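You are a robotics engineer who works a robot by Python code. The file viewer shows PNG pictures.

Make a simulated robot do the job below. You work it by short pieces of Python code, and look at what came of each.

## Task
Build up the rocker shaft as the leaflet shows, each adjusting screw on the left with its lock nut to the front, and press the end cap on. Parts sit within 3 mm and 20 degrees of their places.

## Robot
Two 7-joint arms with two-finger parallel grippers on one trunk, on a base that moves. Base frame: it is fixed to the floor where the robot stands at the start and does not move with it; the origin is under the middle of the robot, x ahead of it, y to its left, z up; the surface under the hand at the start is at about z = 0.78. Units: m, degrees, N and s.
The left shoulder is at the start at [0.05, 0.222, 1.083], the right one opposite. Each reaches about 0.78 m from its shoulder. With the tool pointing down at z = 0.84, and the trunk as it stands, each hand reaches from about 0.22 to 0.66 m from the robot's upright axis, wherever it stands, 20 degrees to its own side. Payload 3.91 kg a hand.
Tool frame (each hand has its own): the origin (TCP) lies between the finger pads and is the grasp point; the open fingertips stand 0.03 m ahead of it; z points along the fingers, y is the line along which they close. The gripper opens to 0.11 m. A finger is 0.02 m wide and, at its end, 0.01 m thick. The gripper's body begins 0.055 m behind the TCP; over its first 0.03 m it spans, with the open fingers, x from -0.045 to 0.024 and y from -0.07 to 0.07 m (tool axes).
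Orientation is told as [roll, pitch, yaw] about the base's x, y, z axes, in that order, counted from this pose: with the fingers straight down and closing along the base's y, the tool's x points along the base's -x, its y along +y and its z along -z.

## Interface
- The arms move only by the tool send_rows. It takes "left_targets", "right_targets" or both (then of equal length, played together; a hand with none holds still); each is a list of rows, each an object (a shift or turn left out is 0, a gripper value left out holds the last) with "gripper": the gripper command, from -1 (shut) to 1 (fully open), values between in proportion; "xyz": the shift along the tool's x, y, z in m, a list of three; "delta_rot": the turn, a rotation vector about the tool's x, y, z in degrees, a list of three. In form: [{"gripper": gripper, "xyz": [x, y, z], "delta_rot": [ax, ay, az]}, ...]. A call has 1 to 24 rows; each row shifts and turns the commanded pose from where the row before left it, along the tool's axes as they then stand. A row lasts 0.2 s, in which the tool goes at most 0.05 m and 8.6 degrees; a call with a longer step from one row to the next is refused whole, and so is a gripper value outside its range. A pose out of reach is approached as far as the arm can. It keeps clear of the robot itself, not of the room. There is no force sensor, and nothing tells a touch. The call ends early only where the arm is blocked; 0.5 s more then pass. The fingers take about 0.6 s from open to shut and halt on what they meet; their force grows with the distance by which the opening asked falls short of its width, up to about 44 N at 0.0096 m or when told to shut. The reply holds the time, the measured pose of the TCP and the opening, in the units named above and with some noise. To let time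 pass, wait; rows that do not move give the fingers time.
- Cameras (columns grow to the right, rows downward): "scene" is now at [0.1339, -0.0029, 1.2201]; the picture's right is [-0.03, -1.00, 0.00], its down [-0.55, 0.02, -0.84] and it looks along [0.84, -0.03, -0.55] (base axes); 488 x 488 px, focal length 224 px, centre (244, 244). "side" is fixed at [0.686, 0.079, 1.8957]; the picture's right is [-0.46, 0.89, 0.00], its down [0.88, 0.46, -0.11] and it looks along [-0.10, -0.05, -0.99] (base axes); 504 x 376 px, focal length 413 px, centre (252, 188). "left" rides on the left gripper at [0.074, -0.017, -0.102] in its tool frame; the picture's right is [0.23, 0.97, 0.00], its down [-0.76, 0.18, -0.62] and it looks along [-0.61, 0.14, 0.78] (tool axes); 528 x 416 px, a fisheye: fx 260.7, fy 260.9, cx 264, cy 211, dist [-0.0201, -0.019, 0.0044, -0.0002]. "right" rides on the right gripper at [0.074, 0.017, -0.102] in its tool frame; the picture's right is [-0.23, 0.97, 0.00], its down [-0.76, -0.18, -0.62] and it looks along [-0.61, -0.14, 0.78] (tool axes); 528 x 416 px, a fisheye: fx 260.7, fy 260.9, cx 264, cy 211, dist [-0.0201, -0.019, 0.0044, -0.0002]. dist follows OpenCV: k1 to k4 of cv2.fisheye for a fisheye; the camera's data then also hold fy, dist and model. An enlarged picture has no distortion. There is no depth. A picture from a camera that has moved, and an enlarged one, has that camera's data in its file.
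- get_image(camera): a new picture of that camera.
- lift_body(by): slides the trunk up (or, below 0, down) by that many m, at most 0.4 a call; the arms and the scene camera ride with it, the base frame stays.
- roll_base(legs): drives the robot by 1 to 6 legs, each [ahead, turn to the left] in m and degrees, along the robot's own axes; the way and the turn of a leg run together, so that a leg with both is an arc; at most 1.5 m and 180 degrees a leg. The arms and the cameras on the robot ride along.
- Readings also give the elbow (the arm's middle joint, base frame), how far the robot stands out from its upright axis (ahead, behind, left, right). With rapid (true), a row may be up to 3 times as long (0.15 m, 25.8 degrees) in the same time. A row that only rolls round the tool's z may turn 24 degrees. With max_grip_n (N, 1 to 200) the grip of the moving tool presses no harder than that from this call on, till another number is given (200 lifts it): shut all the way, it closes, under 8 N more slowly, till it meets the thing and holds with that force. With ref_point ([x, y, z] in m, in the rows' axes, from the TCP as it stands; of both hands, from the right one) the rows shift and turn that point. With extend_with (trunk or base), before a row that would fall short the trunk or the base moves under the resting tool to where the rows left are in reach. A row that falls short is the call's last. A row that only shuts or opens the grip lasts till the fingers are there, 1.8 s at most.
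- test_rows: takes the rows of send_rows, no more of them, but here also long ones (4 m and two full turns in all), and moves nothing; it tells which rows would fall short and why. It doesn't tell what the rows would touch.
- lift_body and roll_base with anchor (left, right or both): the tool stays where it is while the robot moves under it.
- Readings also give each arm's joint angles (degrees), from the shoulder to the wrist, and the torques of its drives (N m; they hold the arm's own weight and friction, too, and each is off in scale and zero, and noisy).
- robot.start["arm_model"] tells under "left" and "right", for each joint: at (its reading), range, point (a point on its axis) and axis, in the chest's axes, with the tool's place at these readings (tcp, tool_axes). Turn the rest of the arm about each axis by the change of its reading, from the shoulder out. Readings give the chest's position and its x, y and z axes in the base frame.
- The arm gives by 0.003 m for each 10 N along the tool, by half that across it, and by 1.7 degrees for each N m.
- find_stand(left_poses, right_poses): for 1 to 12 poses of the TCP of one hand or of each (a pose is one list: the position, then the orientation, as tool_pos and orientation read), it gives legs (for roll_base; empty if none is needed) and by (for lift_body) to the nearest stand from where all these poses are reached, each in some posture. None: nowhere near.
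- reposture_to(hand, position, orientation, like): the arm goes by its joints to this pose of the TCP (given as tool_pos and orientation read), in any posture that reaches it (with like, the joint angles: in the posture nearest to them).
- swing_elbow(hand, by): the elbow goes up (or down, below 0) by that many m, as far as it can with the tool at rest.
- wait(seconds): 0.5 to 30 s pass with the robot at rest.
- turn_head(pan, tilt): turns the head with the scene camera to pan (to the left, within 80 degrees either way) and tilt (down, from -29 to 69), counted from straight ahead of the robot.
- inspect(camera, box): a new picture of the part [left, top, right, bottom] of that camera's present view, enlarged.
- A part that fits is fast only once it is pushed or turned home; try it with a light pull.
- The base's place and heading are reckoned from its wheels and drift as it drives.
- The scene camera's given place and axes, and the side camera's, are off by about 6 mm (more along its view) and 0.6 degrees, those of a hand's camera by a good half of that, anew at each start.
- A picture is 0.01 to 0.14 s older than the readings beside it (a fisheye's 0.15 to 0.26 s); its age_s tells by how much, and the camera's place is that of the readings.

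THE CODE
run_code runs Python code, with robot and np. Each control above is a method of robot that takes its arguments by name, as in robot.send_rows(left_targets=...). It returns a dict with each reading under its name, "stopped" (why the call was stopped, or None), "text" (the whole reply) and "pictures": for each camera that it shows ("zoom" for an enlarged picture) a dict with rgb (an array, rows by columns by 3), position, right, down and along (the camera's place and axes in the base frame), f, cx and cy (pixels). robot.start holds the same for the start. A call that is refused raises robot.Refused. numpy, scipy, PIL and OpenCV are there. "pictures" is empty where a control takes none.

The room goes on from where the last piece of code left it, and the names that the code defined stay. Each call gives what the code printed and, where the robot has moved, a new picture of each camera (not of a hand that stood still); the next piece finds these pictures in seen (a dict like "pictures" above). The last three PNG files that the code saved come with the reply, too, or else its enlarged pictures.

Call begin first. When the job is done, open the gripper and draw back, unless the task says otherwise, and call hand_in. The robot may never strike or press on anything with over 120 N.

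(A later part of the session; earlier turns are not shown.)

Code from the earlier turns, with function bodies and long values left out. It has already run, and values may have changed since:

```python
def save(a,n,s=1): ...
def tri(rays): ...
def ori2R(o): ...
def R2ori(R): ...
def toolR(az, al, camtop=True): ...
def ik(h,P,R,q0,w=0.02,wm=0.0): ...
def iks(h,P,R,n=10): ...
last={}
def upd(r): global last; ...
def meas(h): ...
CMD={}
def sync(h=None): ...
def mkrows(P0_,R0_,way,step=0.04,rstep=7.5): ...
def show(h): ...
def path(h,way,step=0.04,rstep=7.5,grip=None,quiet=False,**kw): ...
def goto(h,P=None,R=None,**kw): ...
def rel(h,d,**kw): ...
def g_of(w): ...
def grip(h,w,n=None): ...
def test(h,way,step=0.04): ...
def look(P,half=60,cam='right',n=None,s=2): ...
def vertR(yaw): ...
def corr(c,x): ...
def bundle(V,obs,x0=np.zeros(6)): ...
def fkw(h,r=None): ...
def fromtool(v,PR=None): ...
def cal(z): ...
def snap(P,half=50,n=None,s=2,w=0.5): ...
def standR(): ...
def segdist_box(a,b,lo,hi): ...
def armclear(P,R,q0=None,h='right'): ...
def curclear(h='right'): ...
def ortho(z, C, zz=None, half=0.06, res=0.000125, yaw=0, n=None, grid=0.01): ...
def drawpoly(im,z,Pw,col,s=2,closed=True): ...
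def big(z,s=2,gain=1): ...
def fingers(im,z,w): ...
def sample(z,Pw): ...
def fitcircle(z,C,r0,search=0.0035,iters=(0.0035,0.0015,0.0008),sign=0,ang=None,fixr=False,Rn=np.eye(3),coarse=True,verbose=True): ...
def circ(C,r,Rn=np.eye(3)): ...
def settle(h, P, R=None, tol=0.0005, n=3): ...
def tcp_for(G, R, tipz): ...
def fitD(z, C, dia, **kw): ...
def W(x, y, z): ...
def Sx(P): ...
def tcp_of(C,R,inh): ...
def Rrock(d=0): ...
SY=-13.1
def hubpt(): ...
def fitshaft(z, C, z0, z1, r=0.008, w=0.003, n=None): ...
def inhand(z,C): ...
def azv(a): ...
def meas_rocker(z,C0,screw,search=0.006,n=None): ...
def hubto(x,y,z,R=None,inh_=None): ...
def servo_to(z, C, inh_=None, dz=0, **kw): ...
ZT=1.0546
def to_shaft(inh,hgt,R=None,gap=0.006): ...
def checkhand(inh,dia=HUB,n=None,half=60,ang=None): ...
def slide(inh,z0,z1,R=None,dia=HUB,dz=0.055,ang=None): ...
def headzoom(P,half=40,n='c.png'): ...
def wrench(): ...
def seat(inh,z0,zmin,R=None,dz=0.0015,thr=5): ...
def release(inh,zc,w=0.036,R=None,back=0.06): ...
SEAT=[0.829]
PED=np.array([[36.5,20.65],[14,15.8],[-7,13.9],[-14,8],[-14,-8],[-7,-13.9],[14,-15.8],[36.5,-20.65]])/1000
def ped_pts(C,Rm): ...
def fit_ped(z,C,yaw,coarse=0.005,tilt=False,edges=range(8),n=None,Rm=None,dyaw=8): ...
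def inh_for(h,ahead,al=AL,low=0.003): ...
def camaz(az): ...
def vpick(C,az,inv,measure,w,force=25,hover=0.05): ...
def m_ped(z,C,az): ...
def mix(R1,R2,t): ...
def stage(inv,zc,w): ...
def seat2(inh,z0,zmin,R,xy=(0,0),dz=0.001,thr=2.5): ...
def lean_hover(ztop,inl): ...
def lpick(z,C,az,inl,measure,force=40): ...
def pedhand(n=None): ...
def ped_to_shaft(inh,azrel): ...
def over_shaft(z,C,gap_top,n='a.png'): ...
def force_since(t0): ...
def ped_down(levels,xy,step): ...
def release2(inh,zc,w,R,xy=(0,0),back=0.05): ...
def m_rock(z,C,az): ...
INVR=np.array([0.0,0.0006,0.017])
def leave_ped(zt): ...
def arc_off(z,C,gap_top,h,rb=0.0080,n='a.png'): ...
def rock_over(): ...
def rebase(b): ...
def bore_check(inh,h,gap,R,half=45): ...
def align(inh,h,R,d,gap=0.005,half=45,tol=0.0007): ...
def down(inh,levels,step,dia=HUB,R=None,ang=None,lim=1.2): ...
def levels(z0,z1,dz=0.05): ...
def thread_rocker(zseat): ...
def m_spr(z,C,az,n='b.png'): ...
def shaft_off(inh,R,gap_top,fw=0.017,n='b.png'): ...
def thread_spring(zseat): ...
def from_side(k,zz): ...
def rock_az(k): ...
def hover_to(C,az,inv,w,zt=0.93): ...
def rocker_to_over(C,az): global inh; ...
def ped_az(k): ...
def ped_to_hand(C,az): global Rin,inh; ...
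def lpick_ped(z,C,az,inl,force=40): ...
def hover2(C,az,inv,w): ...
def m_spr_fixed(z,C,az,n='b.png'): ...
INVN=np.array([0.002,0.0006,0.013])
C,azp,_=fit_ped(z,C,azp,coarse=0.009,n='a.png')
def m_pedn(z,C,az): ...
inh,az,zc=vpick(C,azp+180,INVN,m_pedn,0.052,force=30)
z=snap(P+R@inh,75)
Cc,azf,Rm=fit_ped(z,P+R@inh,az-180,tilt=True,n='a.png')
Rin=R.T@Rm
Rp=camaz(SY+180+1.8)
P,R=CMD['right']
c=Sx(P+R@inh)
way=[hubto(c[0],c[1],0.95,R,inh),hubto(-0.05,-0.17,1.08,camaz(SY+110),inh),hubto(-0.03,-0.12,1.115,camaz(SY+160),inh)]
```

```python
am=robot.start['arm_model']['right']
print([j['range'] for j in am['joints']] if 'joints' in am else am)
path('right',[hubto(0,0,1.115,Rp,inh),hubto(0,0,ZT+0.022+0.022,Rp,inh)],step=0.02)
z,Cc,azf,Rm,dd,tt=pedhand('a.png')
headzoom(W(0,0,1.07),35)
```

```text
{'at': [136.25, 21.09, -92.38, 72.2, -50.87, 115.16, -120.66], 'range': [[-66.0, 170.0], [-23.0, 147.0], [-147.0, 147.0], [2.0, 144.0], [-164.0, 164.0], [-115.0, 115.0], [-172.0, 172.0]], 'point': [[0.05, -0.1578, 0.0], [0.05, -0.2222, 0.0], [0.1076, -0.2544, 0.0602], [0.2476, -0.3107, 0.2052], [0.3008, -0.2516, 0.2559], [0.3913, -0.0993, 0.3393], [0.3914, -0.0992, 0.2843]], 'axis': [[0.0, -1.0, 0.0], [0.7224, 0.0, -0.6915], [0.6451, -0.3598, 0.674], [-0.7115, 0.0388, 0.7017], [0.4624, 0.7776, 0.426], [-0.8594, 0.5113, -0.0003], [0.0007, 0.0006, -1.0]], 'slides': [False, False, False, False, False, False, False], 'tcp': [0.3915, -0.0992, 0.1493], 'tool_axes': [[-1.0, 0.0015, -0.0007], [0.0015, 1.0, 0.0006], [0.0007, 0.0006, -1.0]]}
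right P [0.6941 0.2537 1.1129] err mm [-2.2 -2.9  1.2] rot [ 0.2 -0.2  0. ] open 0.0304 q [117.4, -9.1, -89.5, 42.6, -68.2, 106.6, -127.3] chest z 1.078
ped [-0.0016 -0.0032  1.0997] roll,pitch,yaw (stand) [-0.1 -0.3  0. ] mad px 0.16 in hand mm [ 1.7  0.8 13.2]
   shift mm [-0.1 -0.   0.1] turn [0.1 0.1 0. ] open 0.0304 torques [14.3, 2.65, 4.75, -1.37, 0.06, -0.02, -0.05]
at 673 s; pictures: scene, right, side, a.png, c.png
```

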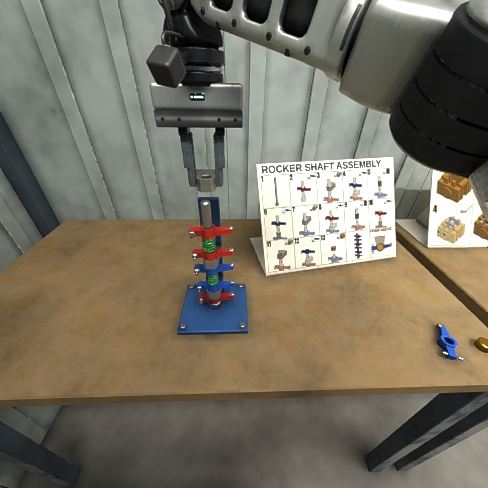

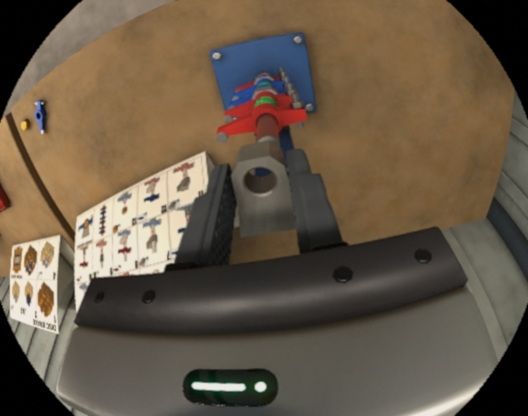

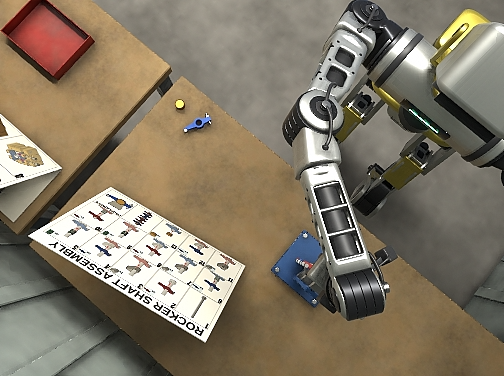

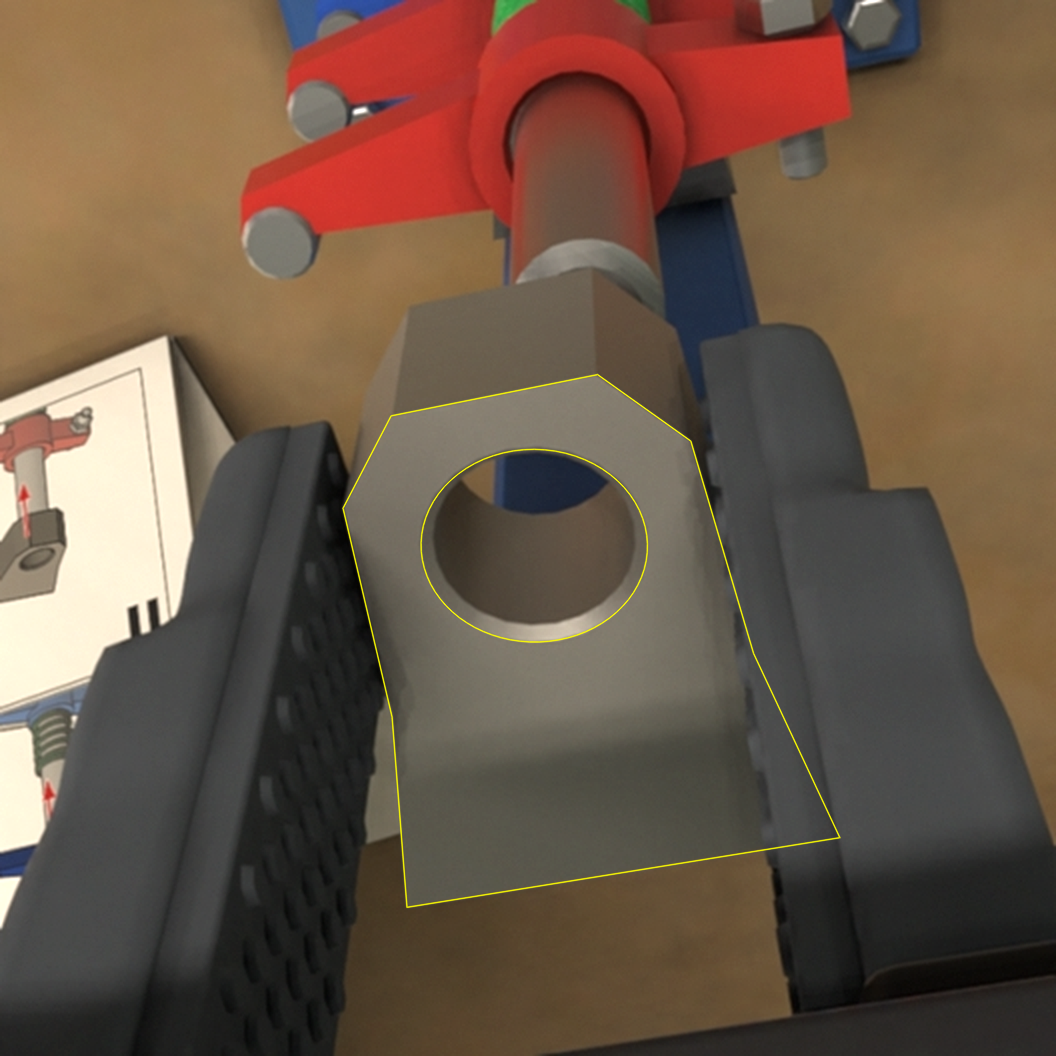

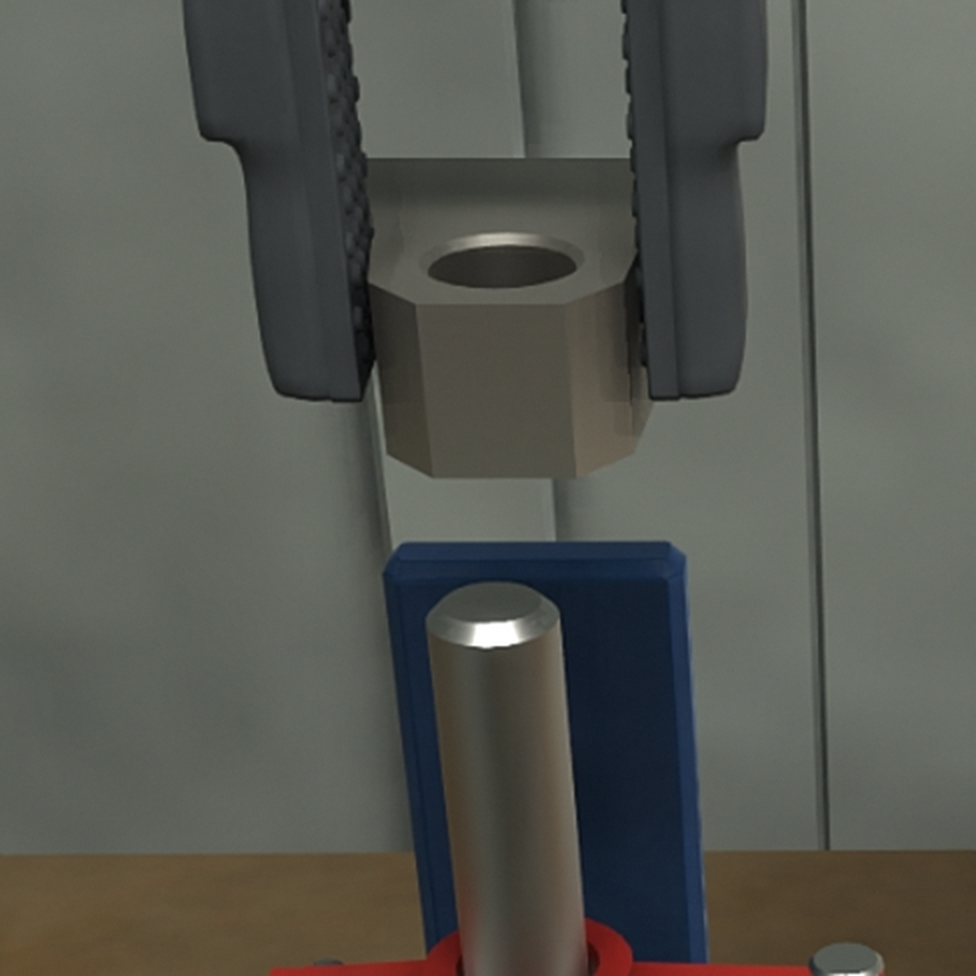

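```python
def meanpos(n=5):
    L=[]
    for i in range(n):
        upd(robot.wait(seconds=0.5));L.append(meas('right')[0])
    return np.mean(L,0)
def shaft_off_v(inh,R,gap_top,fw=0.014,n='b.png'):
    h=-np.r_[R[:2,0],0];h/=np.linalg.norm(h);P0_=CMD['right'][0].copy()
    goto('right',P0_+fw*h,step=0.01,quiet=True)
    P,Rm_=meas('right');z=snap(P+Rm_@inh-fw*h-[0,0,gap_top],40);P,Rm_=z['tool'];hp=P+Rm_@inh
    C0=hp-fw*h-[0,0,gap_top]
    Cz,_=fitcircle(z,C0,0.006,search=0.005,verbose=False)
    Ct=fitD(z,Cz,0.0120,search=0.001)
    print('shaft - bore mm (stand) by size',np.round(standR().T@(Ct-C0)*1000,1),'at set height',np.round(standR().T@(Cz-C0)*1000,1),'meas-cmd',np.round(standR().T@(P-CMD['right'][0])*1000,1),'shaft',Sx(Ct))
    im=big(z,2,1.3);drawpoly(im,z,circ(Ct,0.006),(0,255,0));save(im,n)
    goto('right',P0_,step=0.01,quiet=True)
    return standR().T@(Ct-C0),standR().T@(Cz-C0)
e=meanpos(4)-CMD['right'][0];print('meas-cmd',e)
rebase(e)
path('right',[hubto(0,0,ZT+0.022+0.022,Rp,inh)],step=0.02)
d1,d2=shaft_off_v(inh,Rp,0.044)
headzoom(W(0,0,1.07),35)
```

```text
meas-cmd [-0.0022 -0.003   0.001 ]
right P [0.6959 0.2564 1.1121] err mm [-0.4 -0.2  0.4] rot [ 0.1 -0.2  0. ] open 0.0304 q [117.4, -10.1, -89.6, 41.0, -68.4, 106.8, -127.9] chest z 1.078
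circle [0.6962 0.2587 1.0548] dia mm 12.08 mad 0.02
shaft - bore mm (stand) by size [1.7 2.5 1.1] at set height [2.1 2.4 0. ] meas-cmd [-1.  -1.3  0.2] shaft [0.0007 0.0013 1.0559]
at 678 s; pictures: scene, right, side, b.png, c.png
```

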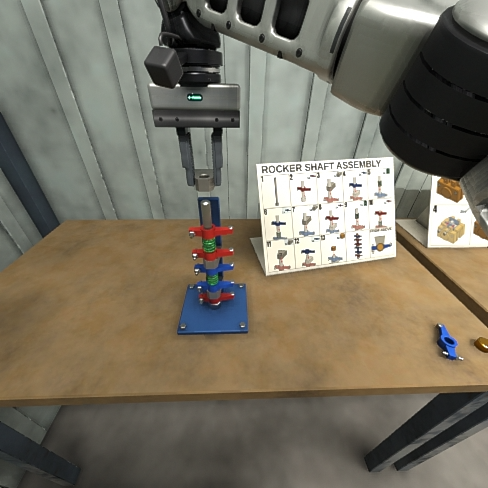

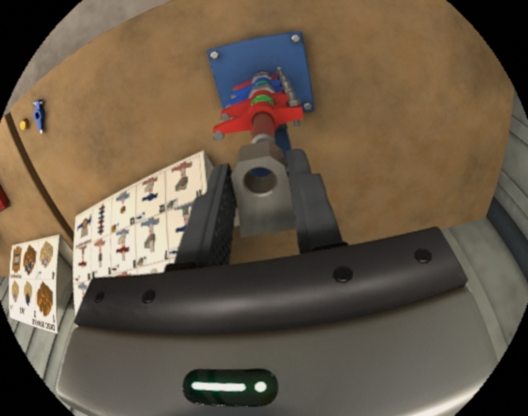

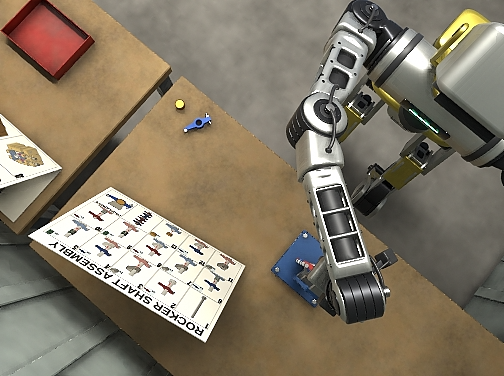

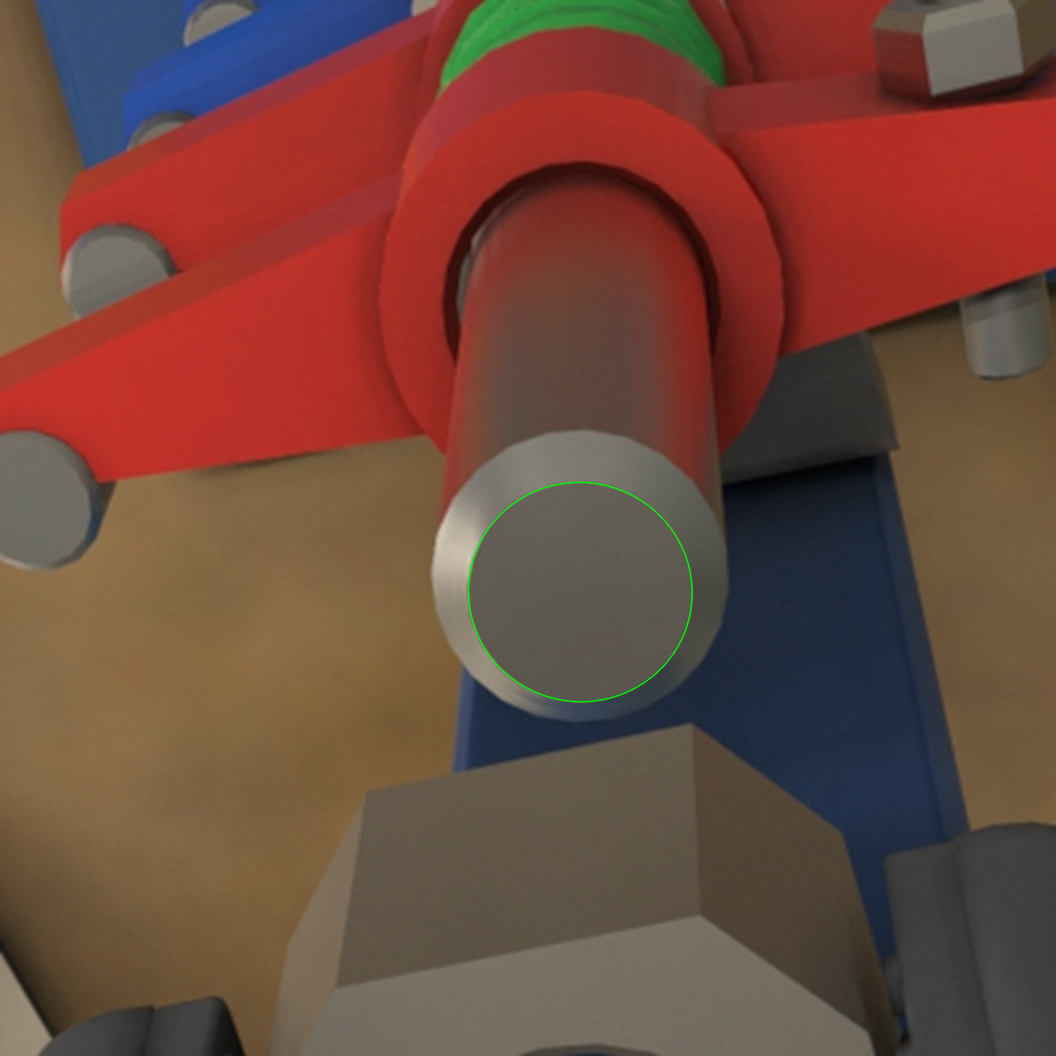

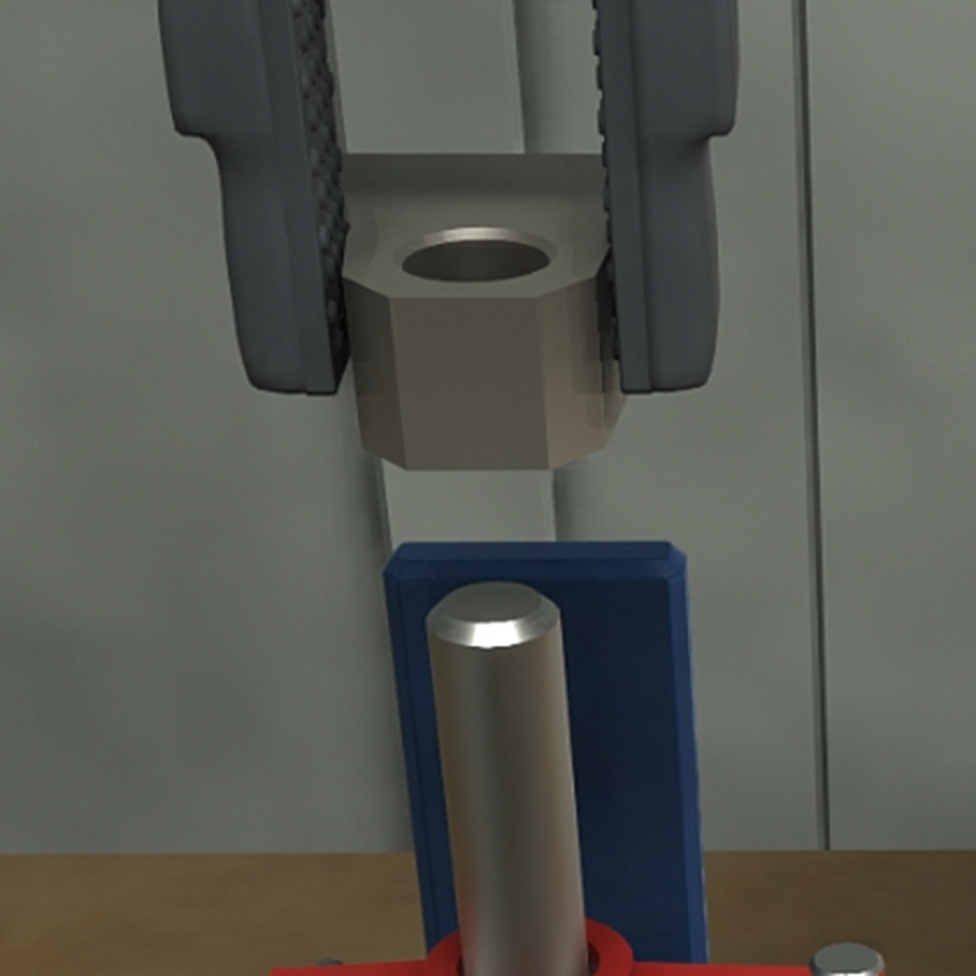

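```python
rebase(-standR()@np.array([0.0012,0.0018,0]))
path('right',[hubto(0,0,ZT+0.022+0.006,Rp,inh)],step=0.008)
d1,d2=shaft_off_v(inh,Rp,0.028,fw=0.020)
print('mean meas-cmd',standR().T@(meanpos(4)-CMD['right'][0]))
headzoom(W(0,0,1.06),25)
```

```text
right P [0.7015 0.2583 1.096 ] err mm [5.2 1.7 0.3] rot [ 0.1 -0.2  0. ] open 0.0304 q [115.7, -9.8, -90.1, 42.7, -69.2, 105.1, -127.1] chest z 1.078
circle [0.6958 0.2584 1.0551] dia mm 12.08 mad 0.01
shaft - bore mm (stand) by size [-3.5 -2.   0.9] at set height [-3.2 -2.1  0. ] meas-cmd [4.  2.9 0.5] shaft [0.0005 0.001  1.056 ]
mean meas-cmd [0.0034 0.0019 0.0001]
at 683 s; pictures: scene, right, side, b.png, c.png
```

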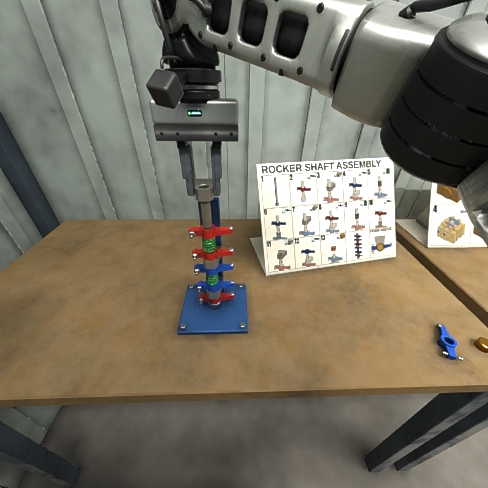

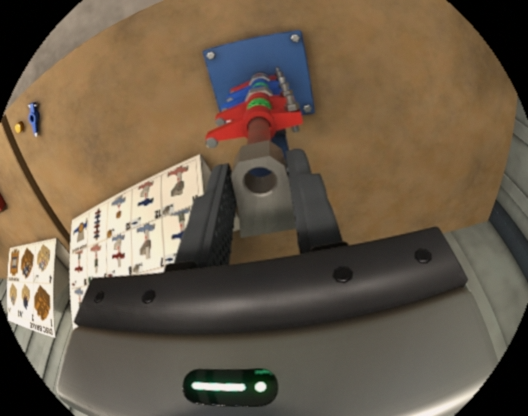

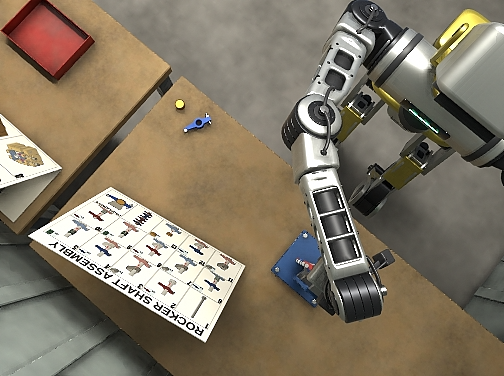

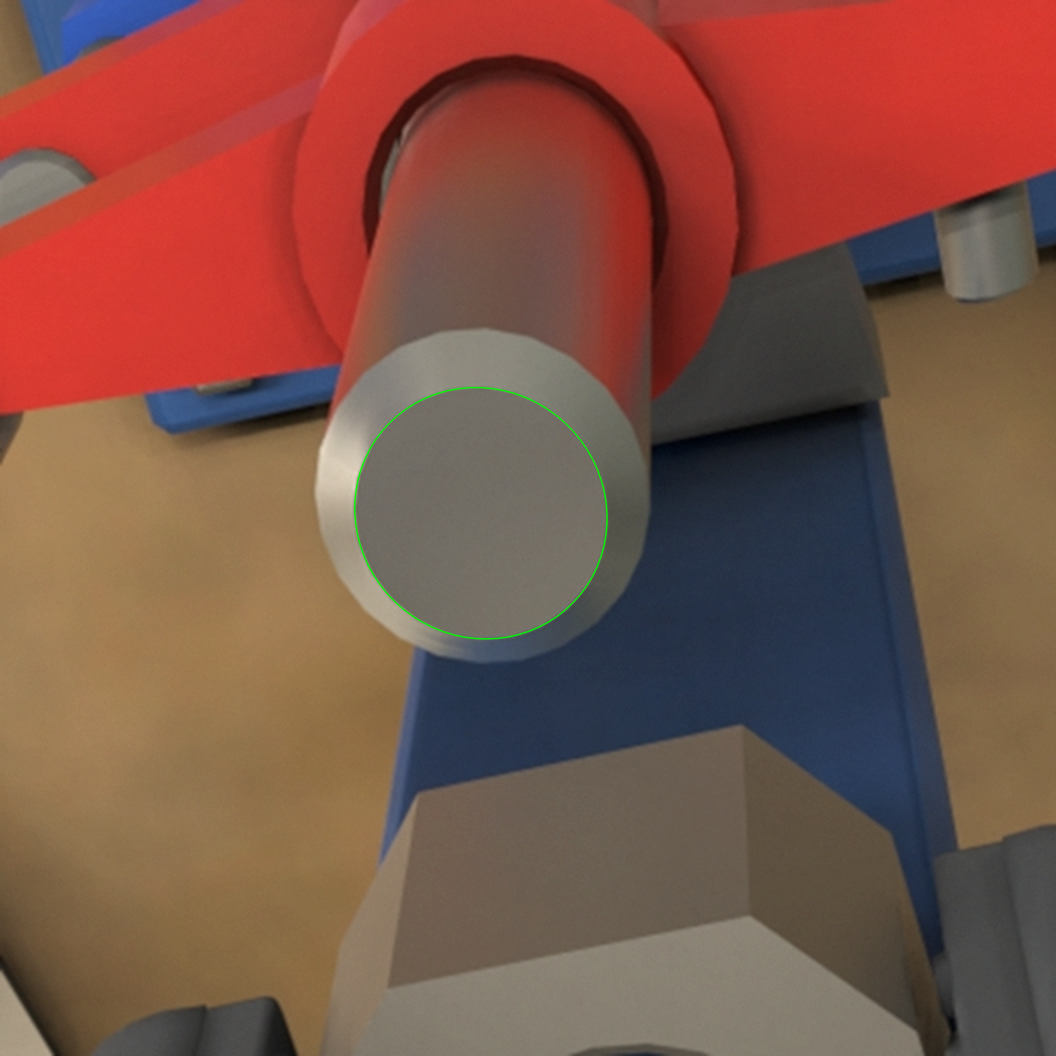

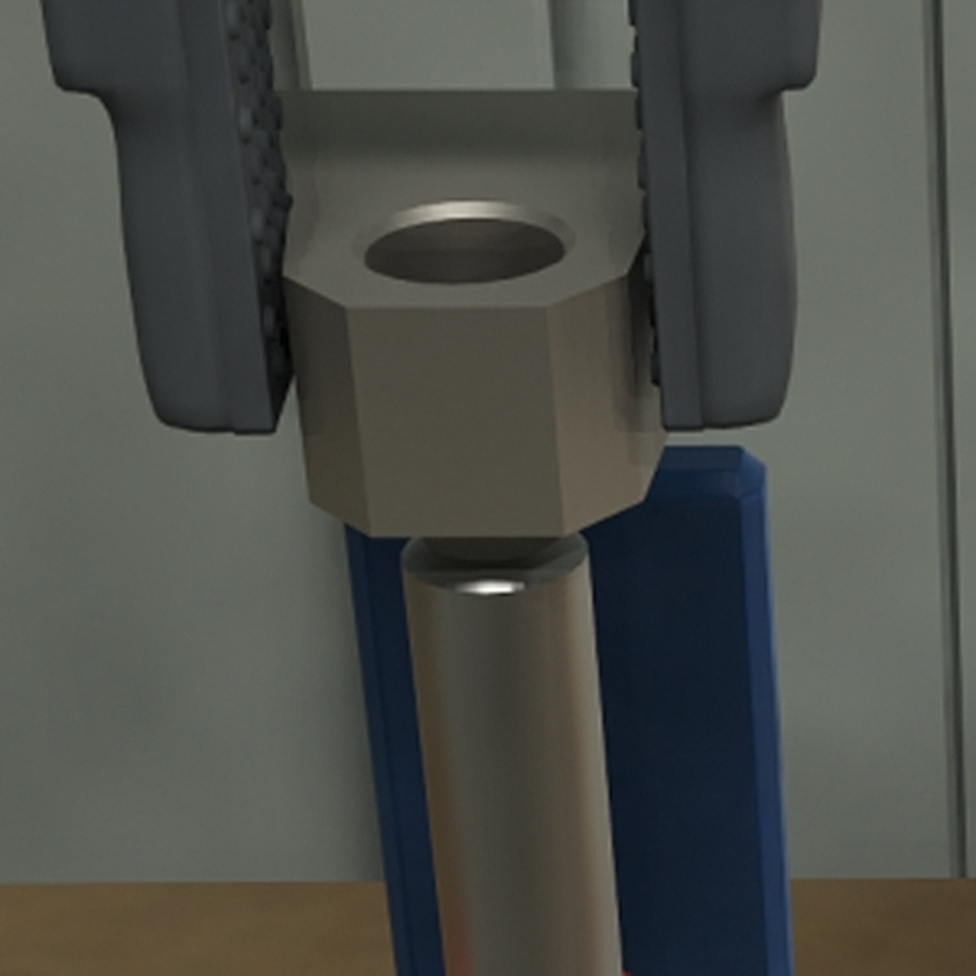

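```python
SXY=np.array([0.0006,0.0011])
def hubmeas(inh,n=4):
    L=[]
    for i in range(n):
        upd(robot.wait(seconds=0.5));P,R=meas('right');L.append(Sx(P+R@inh))
    return np.mean(L,0)
def centre(zz,R,inh,xy=SXY,tol=0.0005,it=6,gain=0.7):
    for i in range(it):
        m=hubmeas(inh);e=np.r_[xy-m[:2],0];print('hub',np.round(m*1000,1),'err',np.round(e[:2]*1000,1))
        if np.linalg.norm(e)<tol: return True
        rebase(-standR()@e*gain);path('right',[hubto(0,0,zz,R,inh)],quiet=True)
    return False
ok=centre(ZT+0.028,Rp,inh)
if ok:
    path('right',[hubto(0,0,ZT+0.024,Rp,inh)],step=0.003,quiet=True)
    ok=centre(ZT+0.024,Rp,inh)
print(ok)
headzoom(W(0,0,1.06),25)
```

```text
hub [   3.5    1.9 1082.8] err [-2.9 -0.8]
hub [   0.8    1.6 1082.7] err [-0.2 -0.5]
hub [   0.8    1.6 1082.4] err [-0.2 -0.5]
hub [   0.8    1.6 1082.5] err [-0.2 -0.5]
hub [   0.4   -1.4 1083.8] err [0.2 2.5]
hub [   1.     2.1 1083.3] err [-0.4 -1. ]
False
at 698 s; pictures: scene, side, c.png
```

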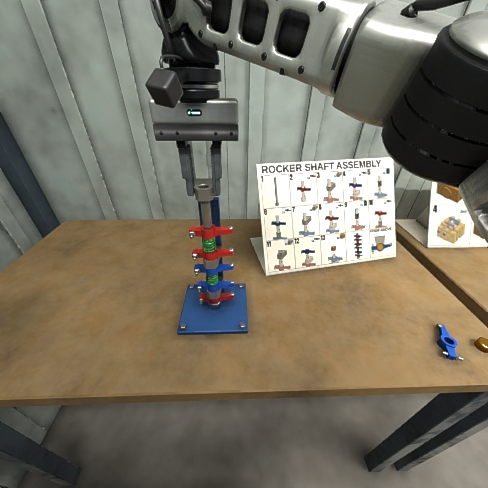

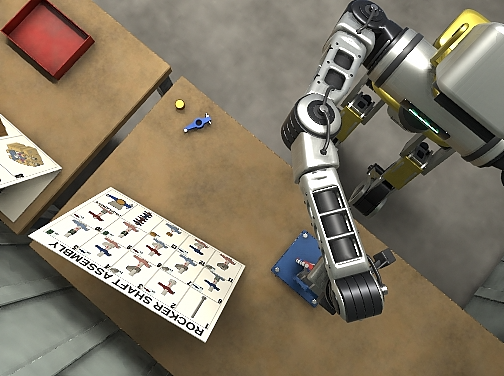

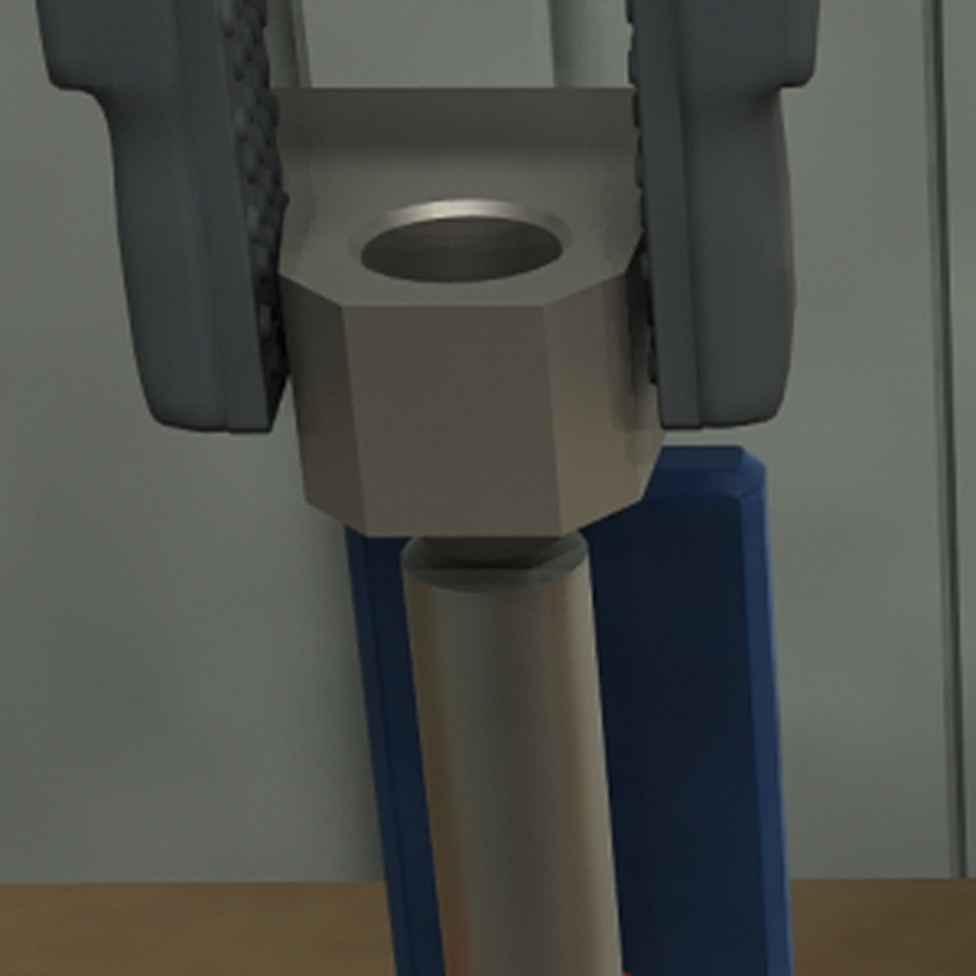

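```python
print(np.round(hubmeas(inh)*1000,1))
ok=ped_down((ZT+0.024,ZT+0.020,ZT+0.017,ZT+0.013),(0,0),0.003)
print(ok,np.round(hubmeas(inh)*1000,1))
headzoom(W(0,0,1.05),25)
```

```text
[   1.     2.1 1083.3]
z 1.0786 ped [0.0017 0.0018 1.0801] roll,pitch,yaw (stand) [-0.  -0.3  0.1] mad px 0.18 in hand mm [ 1.6  0.8 13.3]
   shift mm [-0.1 -0.   0.1] turn [0.1 0.1 0.1] open 0.0304 torques [14.69, 1.78, 4.99, -1.61, 0.12, 0.05, -0.12]
   dF [-0.9 -0.7 -0. ] meas-cmd z 1.7 q [116.2, -8.9, -91.9, 44.8, -67.2, 103.6, -126.4]
z 1.0746 ped [0.0003 0.0018 1.0763] roll,pitch,yaw (stand) [-0.  -0.3  0.1] mad px 0.17 in hand mm [ 1.6  0.9 13.2]
   shift mm [-0.1 -0.   0.1] turn [0.  0.  0.1] open 0.0304 torques [14.16, 2.18, 4.72, -1.74, 0.03, 0.0, -0.05]
   dF [-0.9  0.5  1. ] meas-cmd z 1.8 q [115.8, -8.6, -92.0, 45.6, -67.3, 103.2, -125.9]
z 1.0716 ped [0.0006 0.0015 1.0745] roll,pitch,yaw (stand) [-0.2 -0.   0.2] mad px 0.18 in hand mm [ 1.6  0.8 13.2]
   shift mm [-0.1 -0.   0.1] turn [-0.   0.2  0.1] open 0.0304 torques [12.56, 1.74, 3.38, -1.84, -0.51, -0.47, -0.05]
   dF [-3.2 -1.3  4.2] meas-cmd z 3.0 q [115.7, -8.6, -92.1, 45.5, -67.3, 103.3, -126.0]
z 1.0676 ped [-0.0001  0.0018  1.068 ] roll,pitch,yaw (stand) [-0.3  0.2  0.2] mad px 0.19 in hand mm [ 1.5  0.8 13.2]
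   shift mm [-0.2 -0.1  0.1] turn [0.1 0.4 0.1] open 0.0304 torques [14.36, 1.87, 5.2, -1.58, -0.13, -0.85, -0.07]
   dF [ 1.2 -1.5 -4.8] meas-cmd z 0.5 q [115.1, -8.2, -92.3, 46.8, -67.6, 102.6, -125.4]
True [  -0.3    1.8 1068. ]
at 706 s; pictures: scene, right, side, a.png, c.png
```

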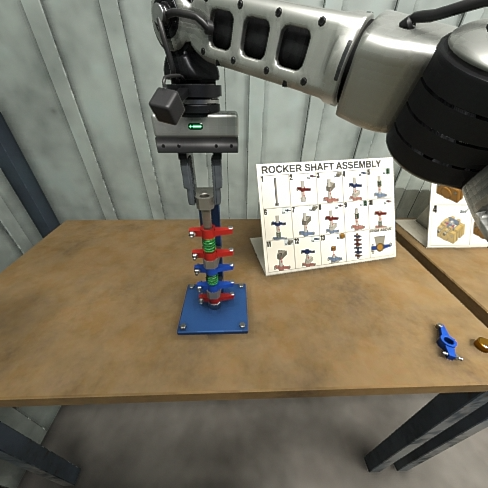

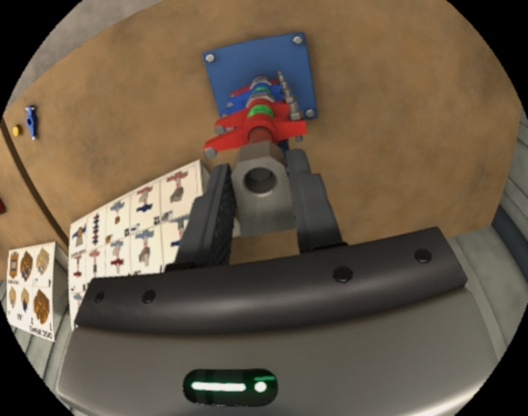

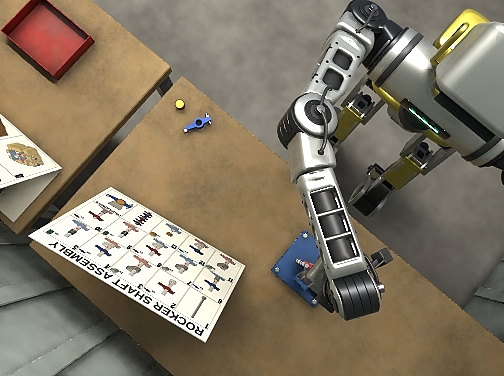

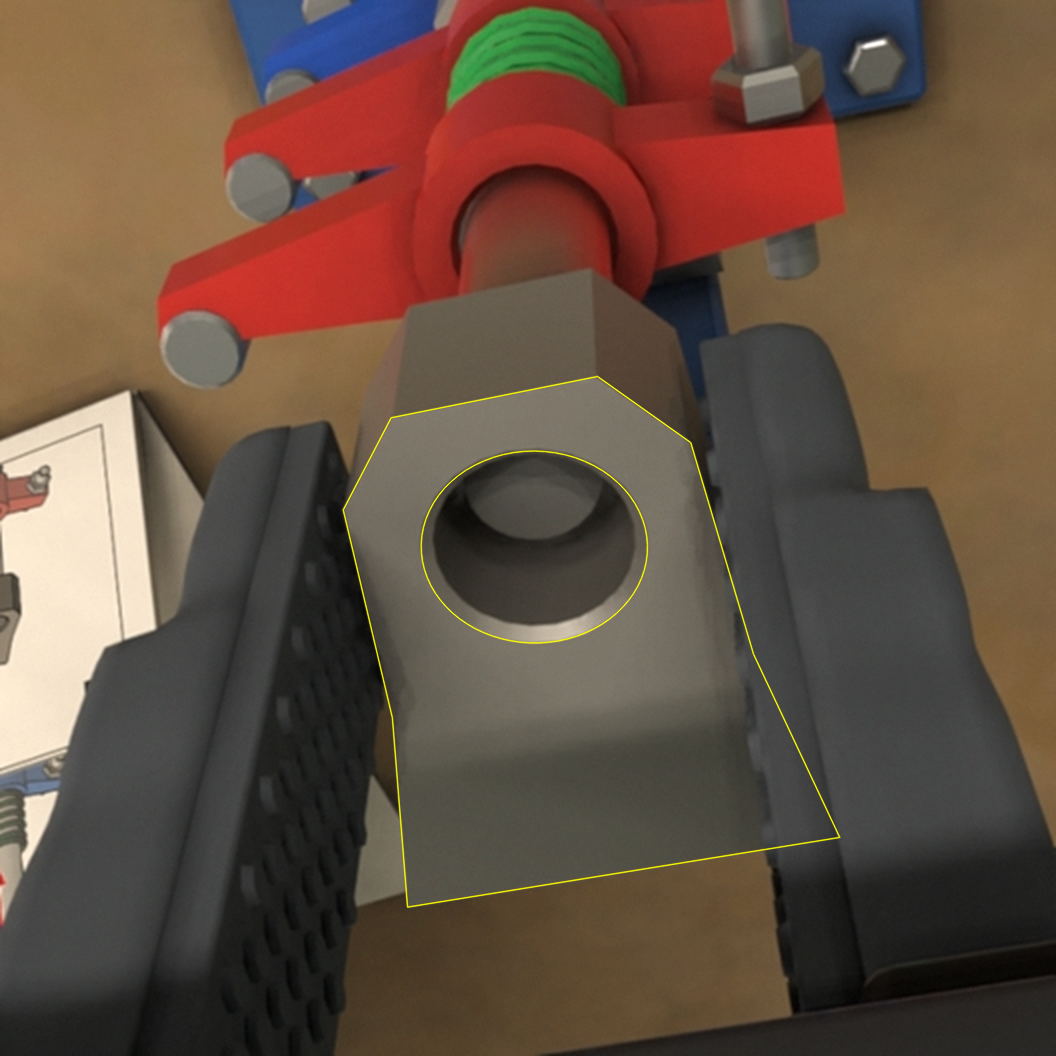

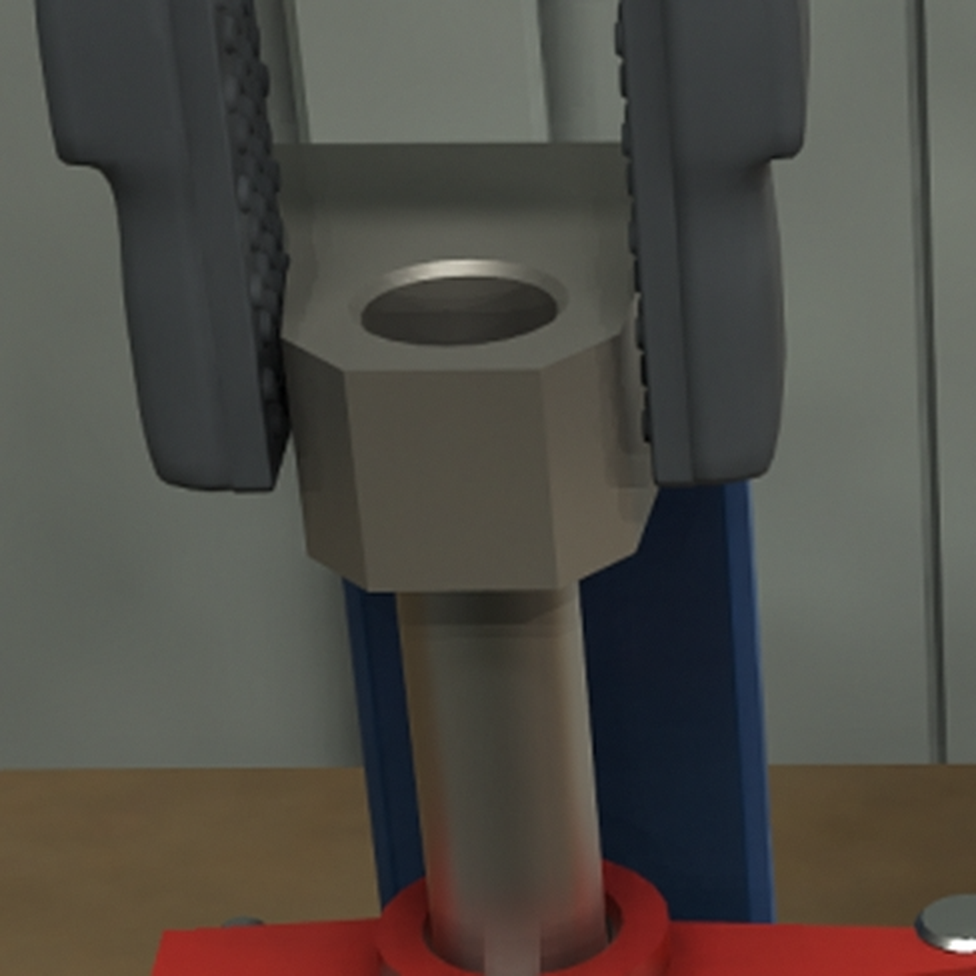

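```python
rebase(standR()@np.array([0.0015,0,0]))
ok=ped_down((ZT+0.012,ZT+0.008,ZT+0.004,ZT-0.002,ZT-0.012,1.0265+0.005),(0,0),0.004)
print(ok)
if ok: zs_=seat2(inh,1.0315,1.0205,Rp,thr=4.5)
z,Cc,azf,Rm,dd,tt=pedhand('a.png')
headzoom(W(0,0,1.02),35)
```

```text
z 1.0666 ped [0.     0.0011 1.0667] roll,pitch,yaw (stand) [-0.2  0.1  0.2] mad px 0.18 in hand mm [ 1.5  0.8 13.2]
   shift mm [-0.2 -0.   0. ] turn [0.1 0.4 0.1] open 0.0304 torques [14.64, 1.33, 5.79, -1.62, 0.18, -0.58, -0.01]
   dF [ 2.4 -0.2 -0.9] meas-cmd z 0.2 q [115.1, -7.9, -92.3, 47.5, -67.6, 102.2, -125.0]
z 1.0626 ped [0.0011 0.0011 1.0623] roll,pitch,yaw (stand) [-0.3 -0.   0.1] mad px 0.18 in hand mm [ 1.5  0.8 13.2]
   shift mm [-0.2 -0.   0.1] turn [-0.1  0.4  0.1] open 0.0304 torques [15.25, 1.6, 5.62, -1.66, 0.15, 0.05, -0.1]
   dF [ 1.8  2.1 -1.1] meas-cmd z -0.1 q [114.7, -7.3, -92.4, 48.8, -67.8, 101.5, -124.4]
z 1.0586 ped [0.0015 0.0029 1.0594] roll,pitch,yaw (stand) [-0.3 -0.1  0.1] mad px 0.19 in hand mm [ 1.5  0.8 13.3]
   shift mm [-0.3 -0.   0.2] turn [-0.   0.3  0.1] open 0.0304 torques [15.24, 2.2, 5.42, -1.67, 0.11, 0.12, -0.12]
   dF [-0.   1.2 -0. ] meas-cmd z 1.0 q [114.4, -7.1, -92.5, 49.4, -67.9, 101.1, -124.2]
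z 1.0526 ped [-0.0002  0.0015  1.0532] roll,pitch,yaw (stand) [-0.3 -0.1  0.1] mad px 0.21 in hand mm [ 1.5  0.8 13.2]
   shift mm [-0.2 -0.   0.1] turn [0.1 0.3 0.1] open 0.0304 torques [14.71, 1.09, 6.2, -1.48, 0.29, -0.52, -0.11]
   dF [-0.9 -3.6  0.7] meas-cmd z 0.7 q [113.9, -7.0, -92.8, 50.1, -68.2, 100.6, -123.8]
z 1.0426 ped [0.0005 0.0016 1.0441] roll,pitch,yaw (stand) [-0.3 -0.1  0.1] mad px 0.25 in hand mm [ 1.5  0.8 13.1]
   shift mm [-0.2 -0.   0. ] turn [0.1 0.3 0.1] open 0.0304 torques [14.79, 0.67, 6.38, -1.51, 0.42, -0.43, -0.13]
   dF [ 0.5 -0.5 -0.2] meas-cmd z 1.5 q [112.9, -6.4, -93.1, 51.9, -68.6, 99.5, -123.0]
z 1.0315 ped [0.0006 0.0017 1.0319] roll,pitch,yaw (stand) [-0.2 -0.1 -0.1] mad px 0.22 in hand mm [ 1.5  0.8 13.2]
   shift mm [-0.3 -0.   0.1] turn [0.  0.3 0.1] open 0.0304 torques [14.91, 2.06, 6.03, -1.6, 0.12, 0.06, -0.08]
   dF [ 0.4  3.4 -0.5] meas-cmd z 0.5 q [111.8, -5.5, -93.5, 54.0, -69.1, 98.0, -122.1]
True
seat [(1.0305, -0.6), (1.0295, 0.0), (1.0285, -0.6), (1.0275, -0.2), (1.0265, -0.4), (1.0255, 3.1), (1.0245, 5.9)]
ped [-0.0002  0.0015  1.0269] roll,pitch,yaw (stand) [-0.  -0.2  0.1] mad px 0.21 in hand mm [ 1.5  0.8 13.2]
   shift mm [-0.2 -0.   0. ] turn [0.1 0.4 0.1] open 0.0304 torques [12.54, 0.33, 4.83, -0.24, 0.86, 0.49, -0.05]
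at 720 s; pictures: scene, right, side, a.png, c.png
```

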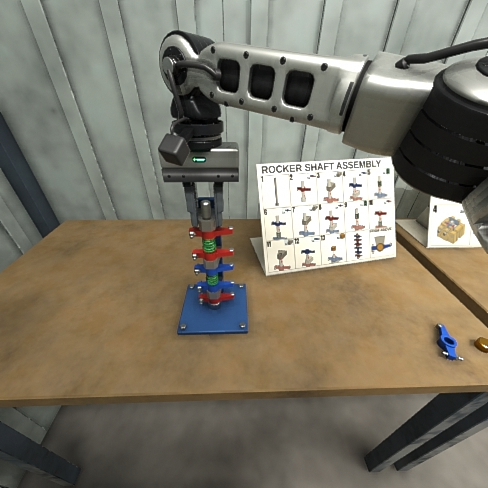

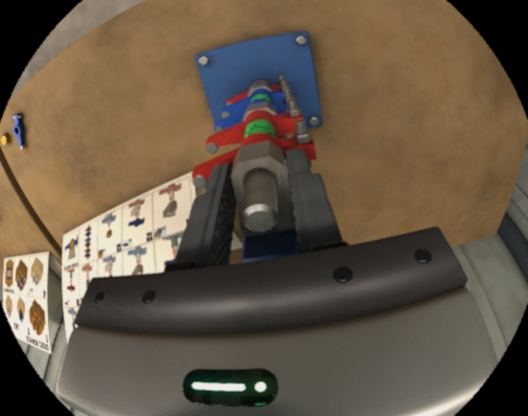

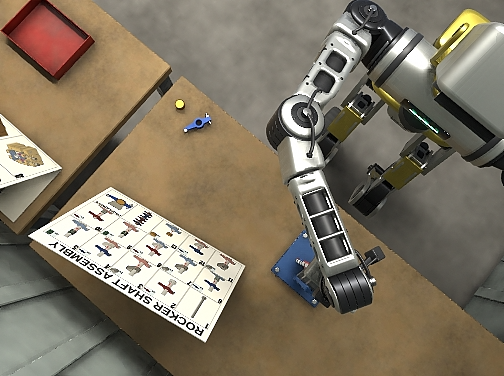

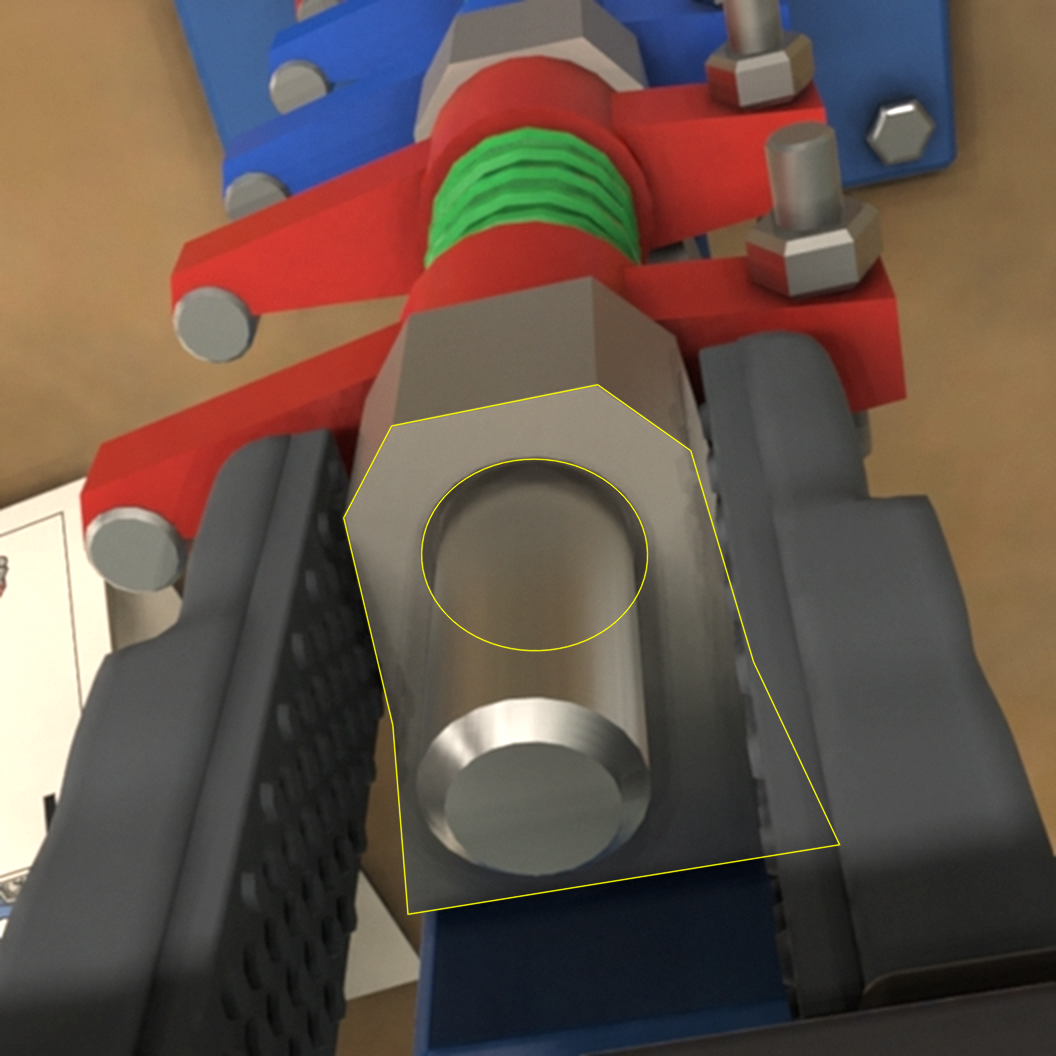

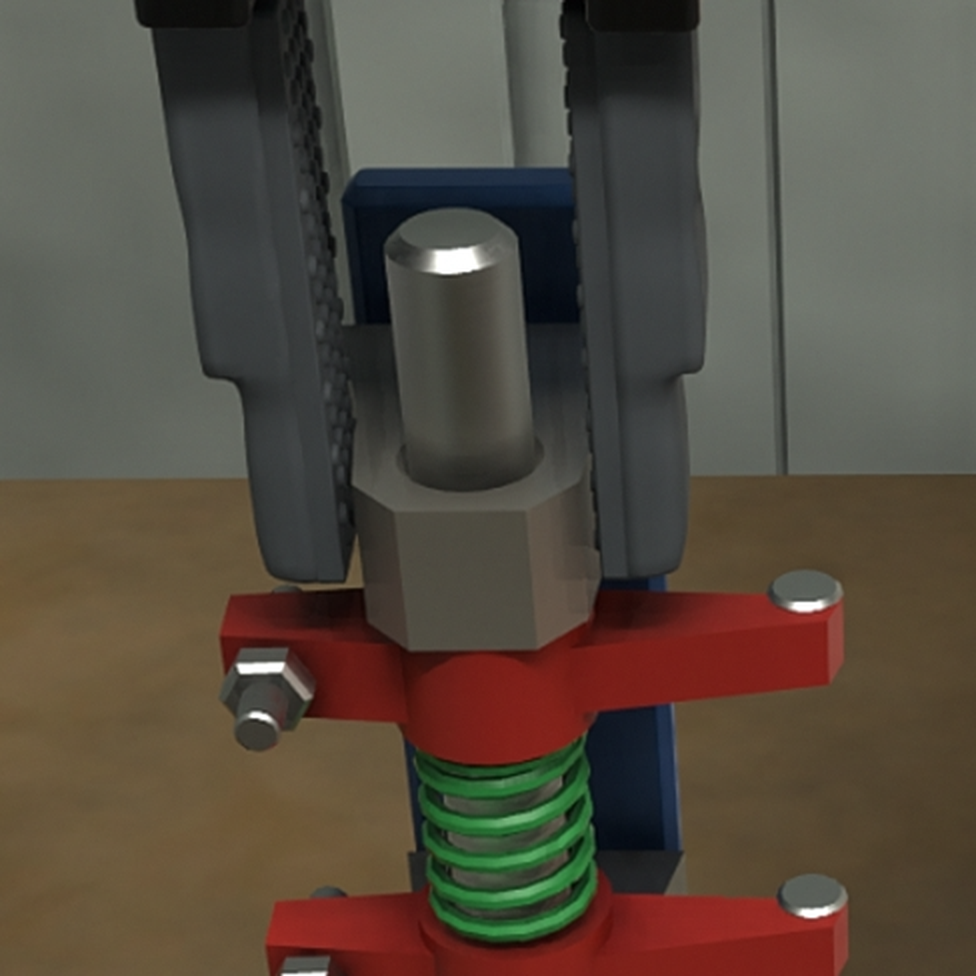

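```python
path('right',[hubto(0,0,1.026,Rp,inh)],quiet=True)
grip('right',0.044)
path('right',[hubto(0,0,1.05,Rp,inh),hubto(0,0,1.105,Rp,inh)],step=0.015)
SEAT.append(1.0265)
headzoom(W(0,0,1.02),35)
azb=rock_az('blue3');print(azb-SY)
Cb=W(-0.105+0.005,-0.475,0.7995)
way=[hubto(-0.03,-0.12,1.105,camaz(SY+165),INVR),hubto(-0.07,-0.26,1.03,camaz(azb),INVR),hubto(-0.09,-0.40,0.93,camaz(azb),INVR),hubto(-0.10,-0.475,0.87,camaz(azb),INVR)]
test('right',way+[hubto(-0.10,-0.475,0.7995,camaz(azb),INVR)])
```

```text
opening 0.0443
right P [0.6947 0.2598 1.1189] err mm [-1.6  3.2  0.8] rot [-0.1 -0.3  0.1] open 0.0443 q [118.4, -11.1, -90.2, 39.6, -67.4, 107.1, -128.2] chest z 1.0791
150.87517616278268
every row is in reach
at 723 s; pictures: scene, right, side, c.png
```

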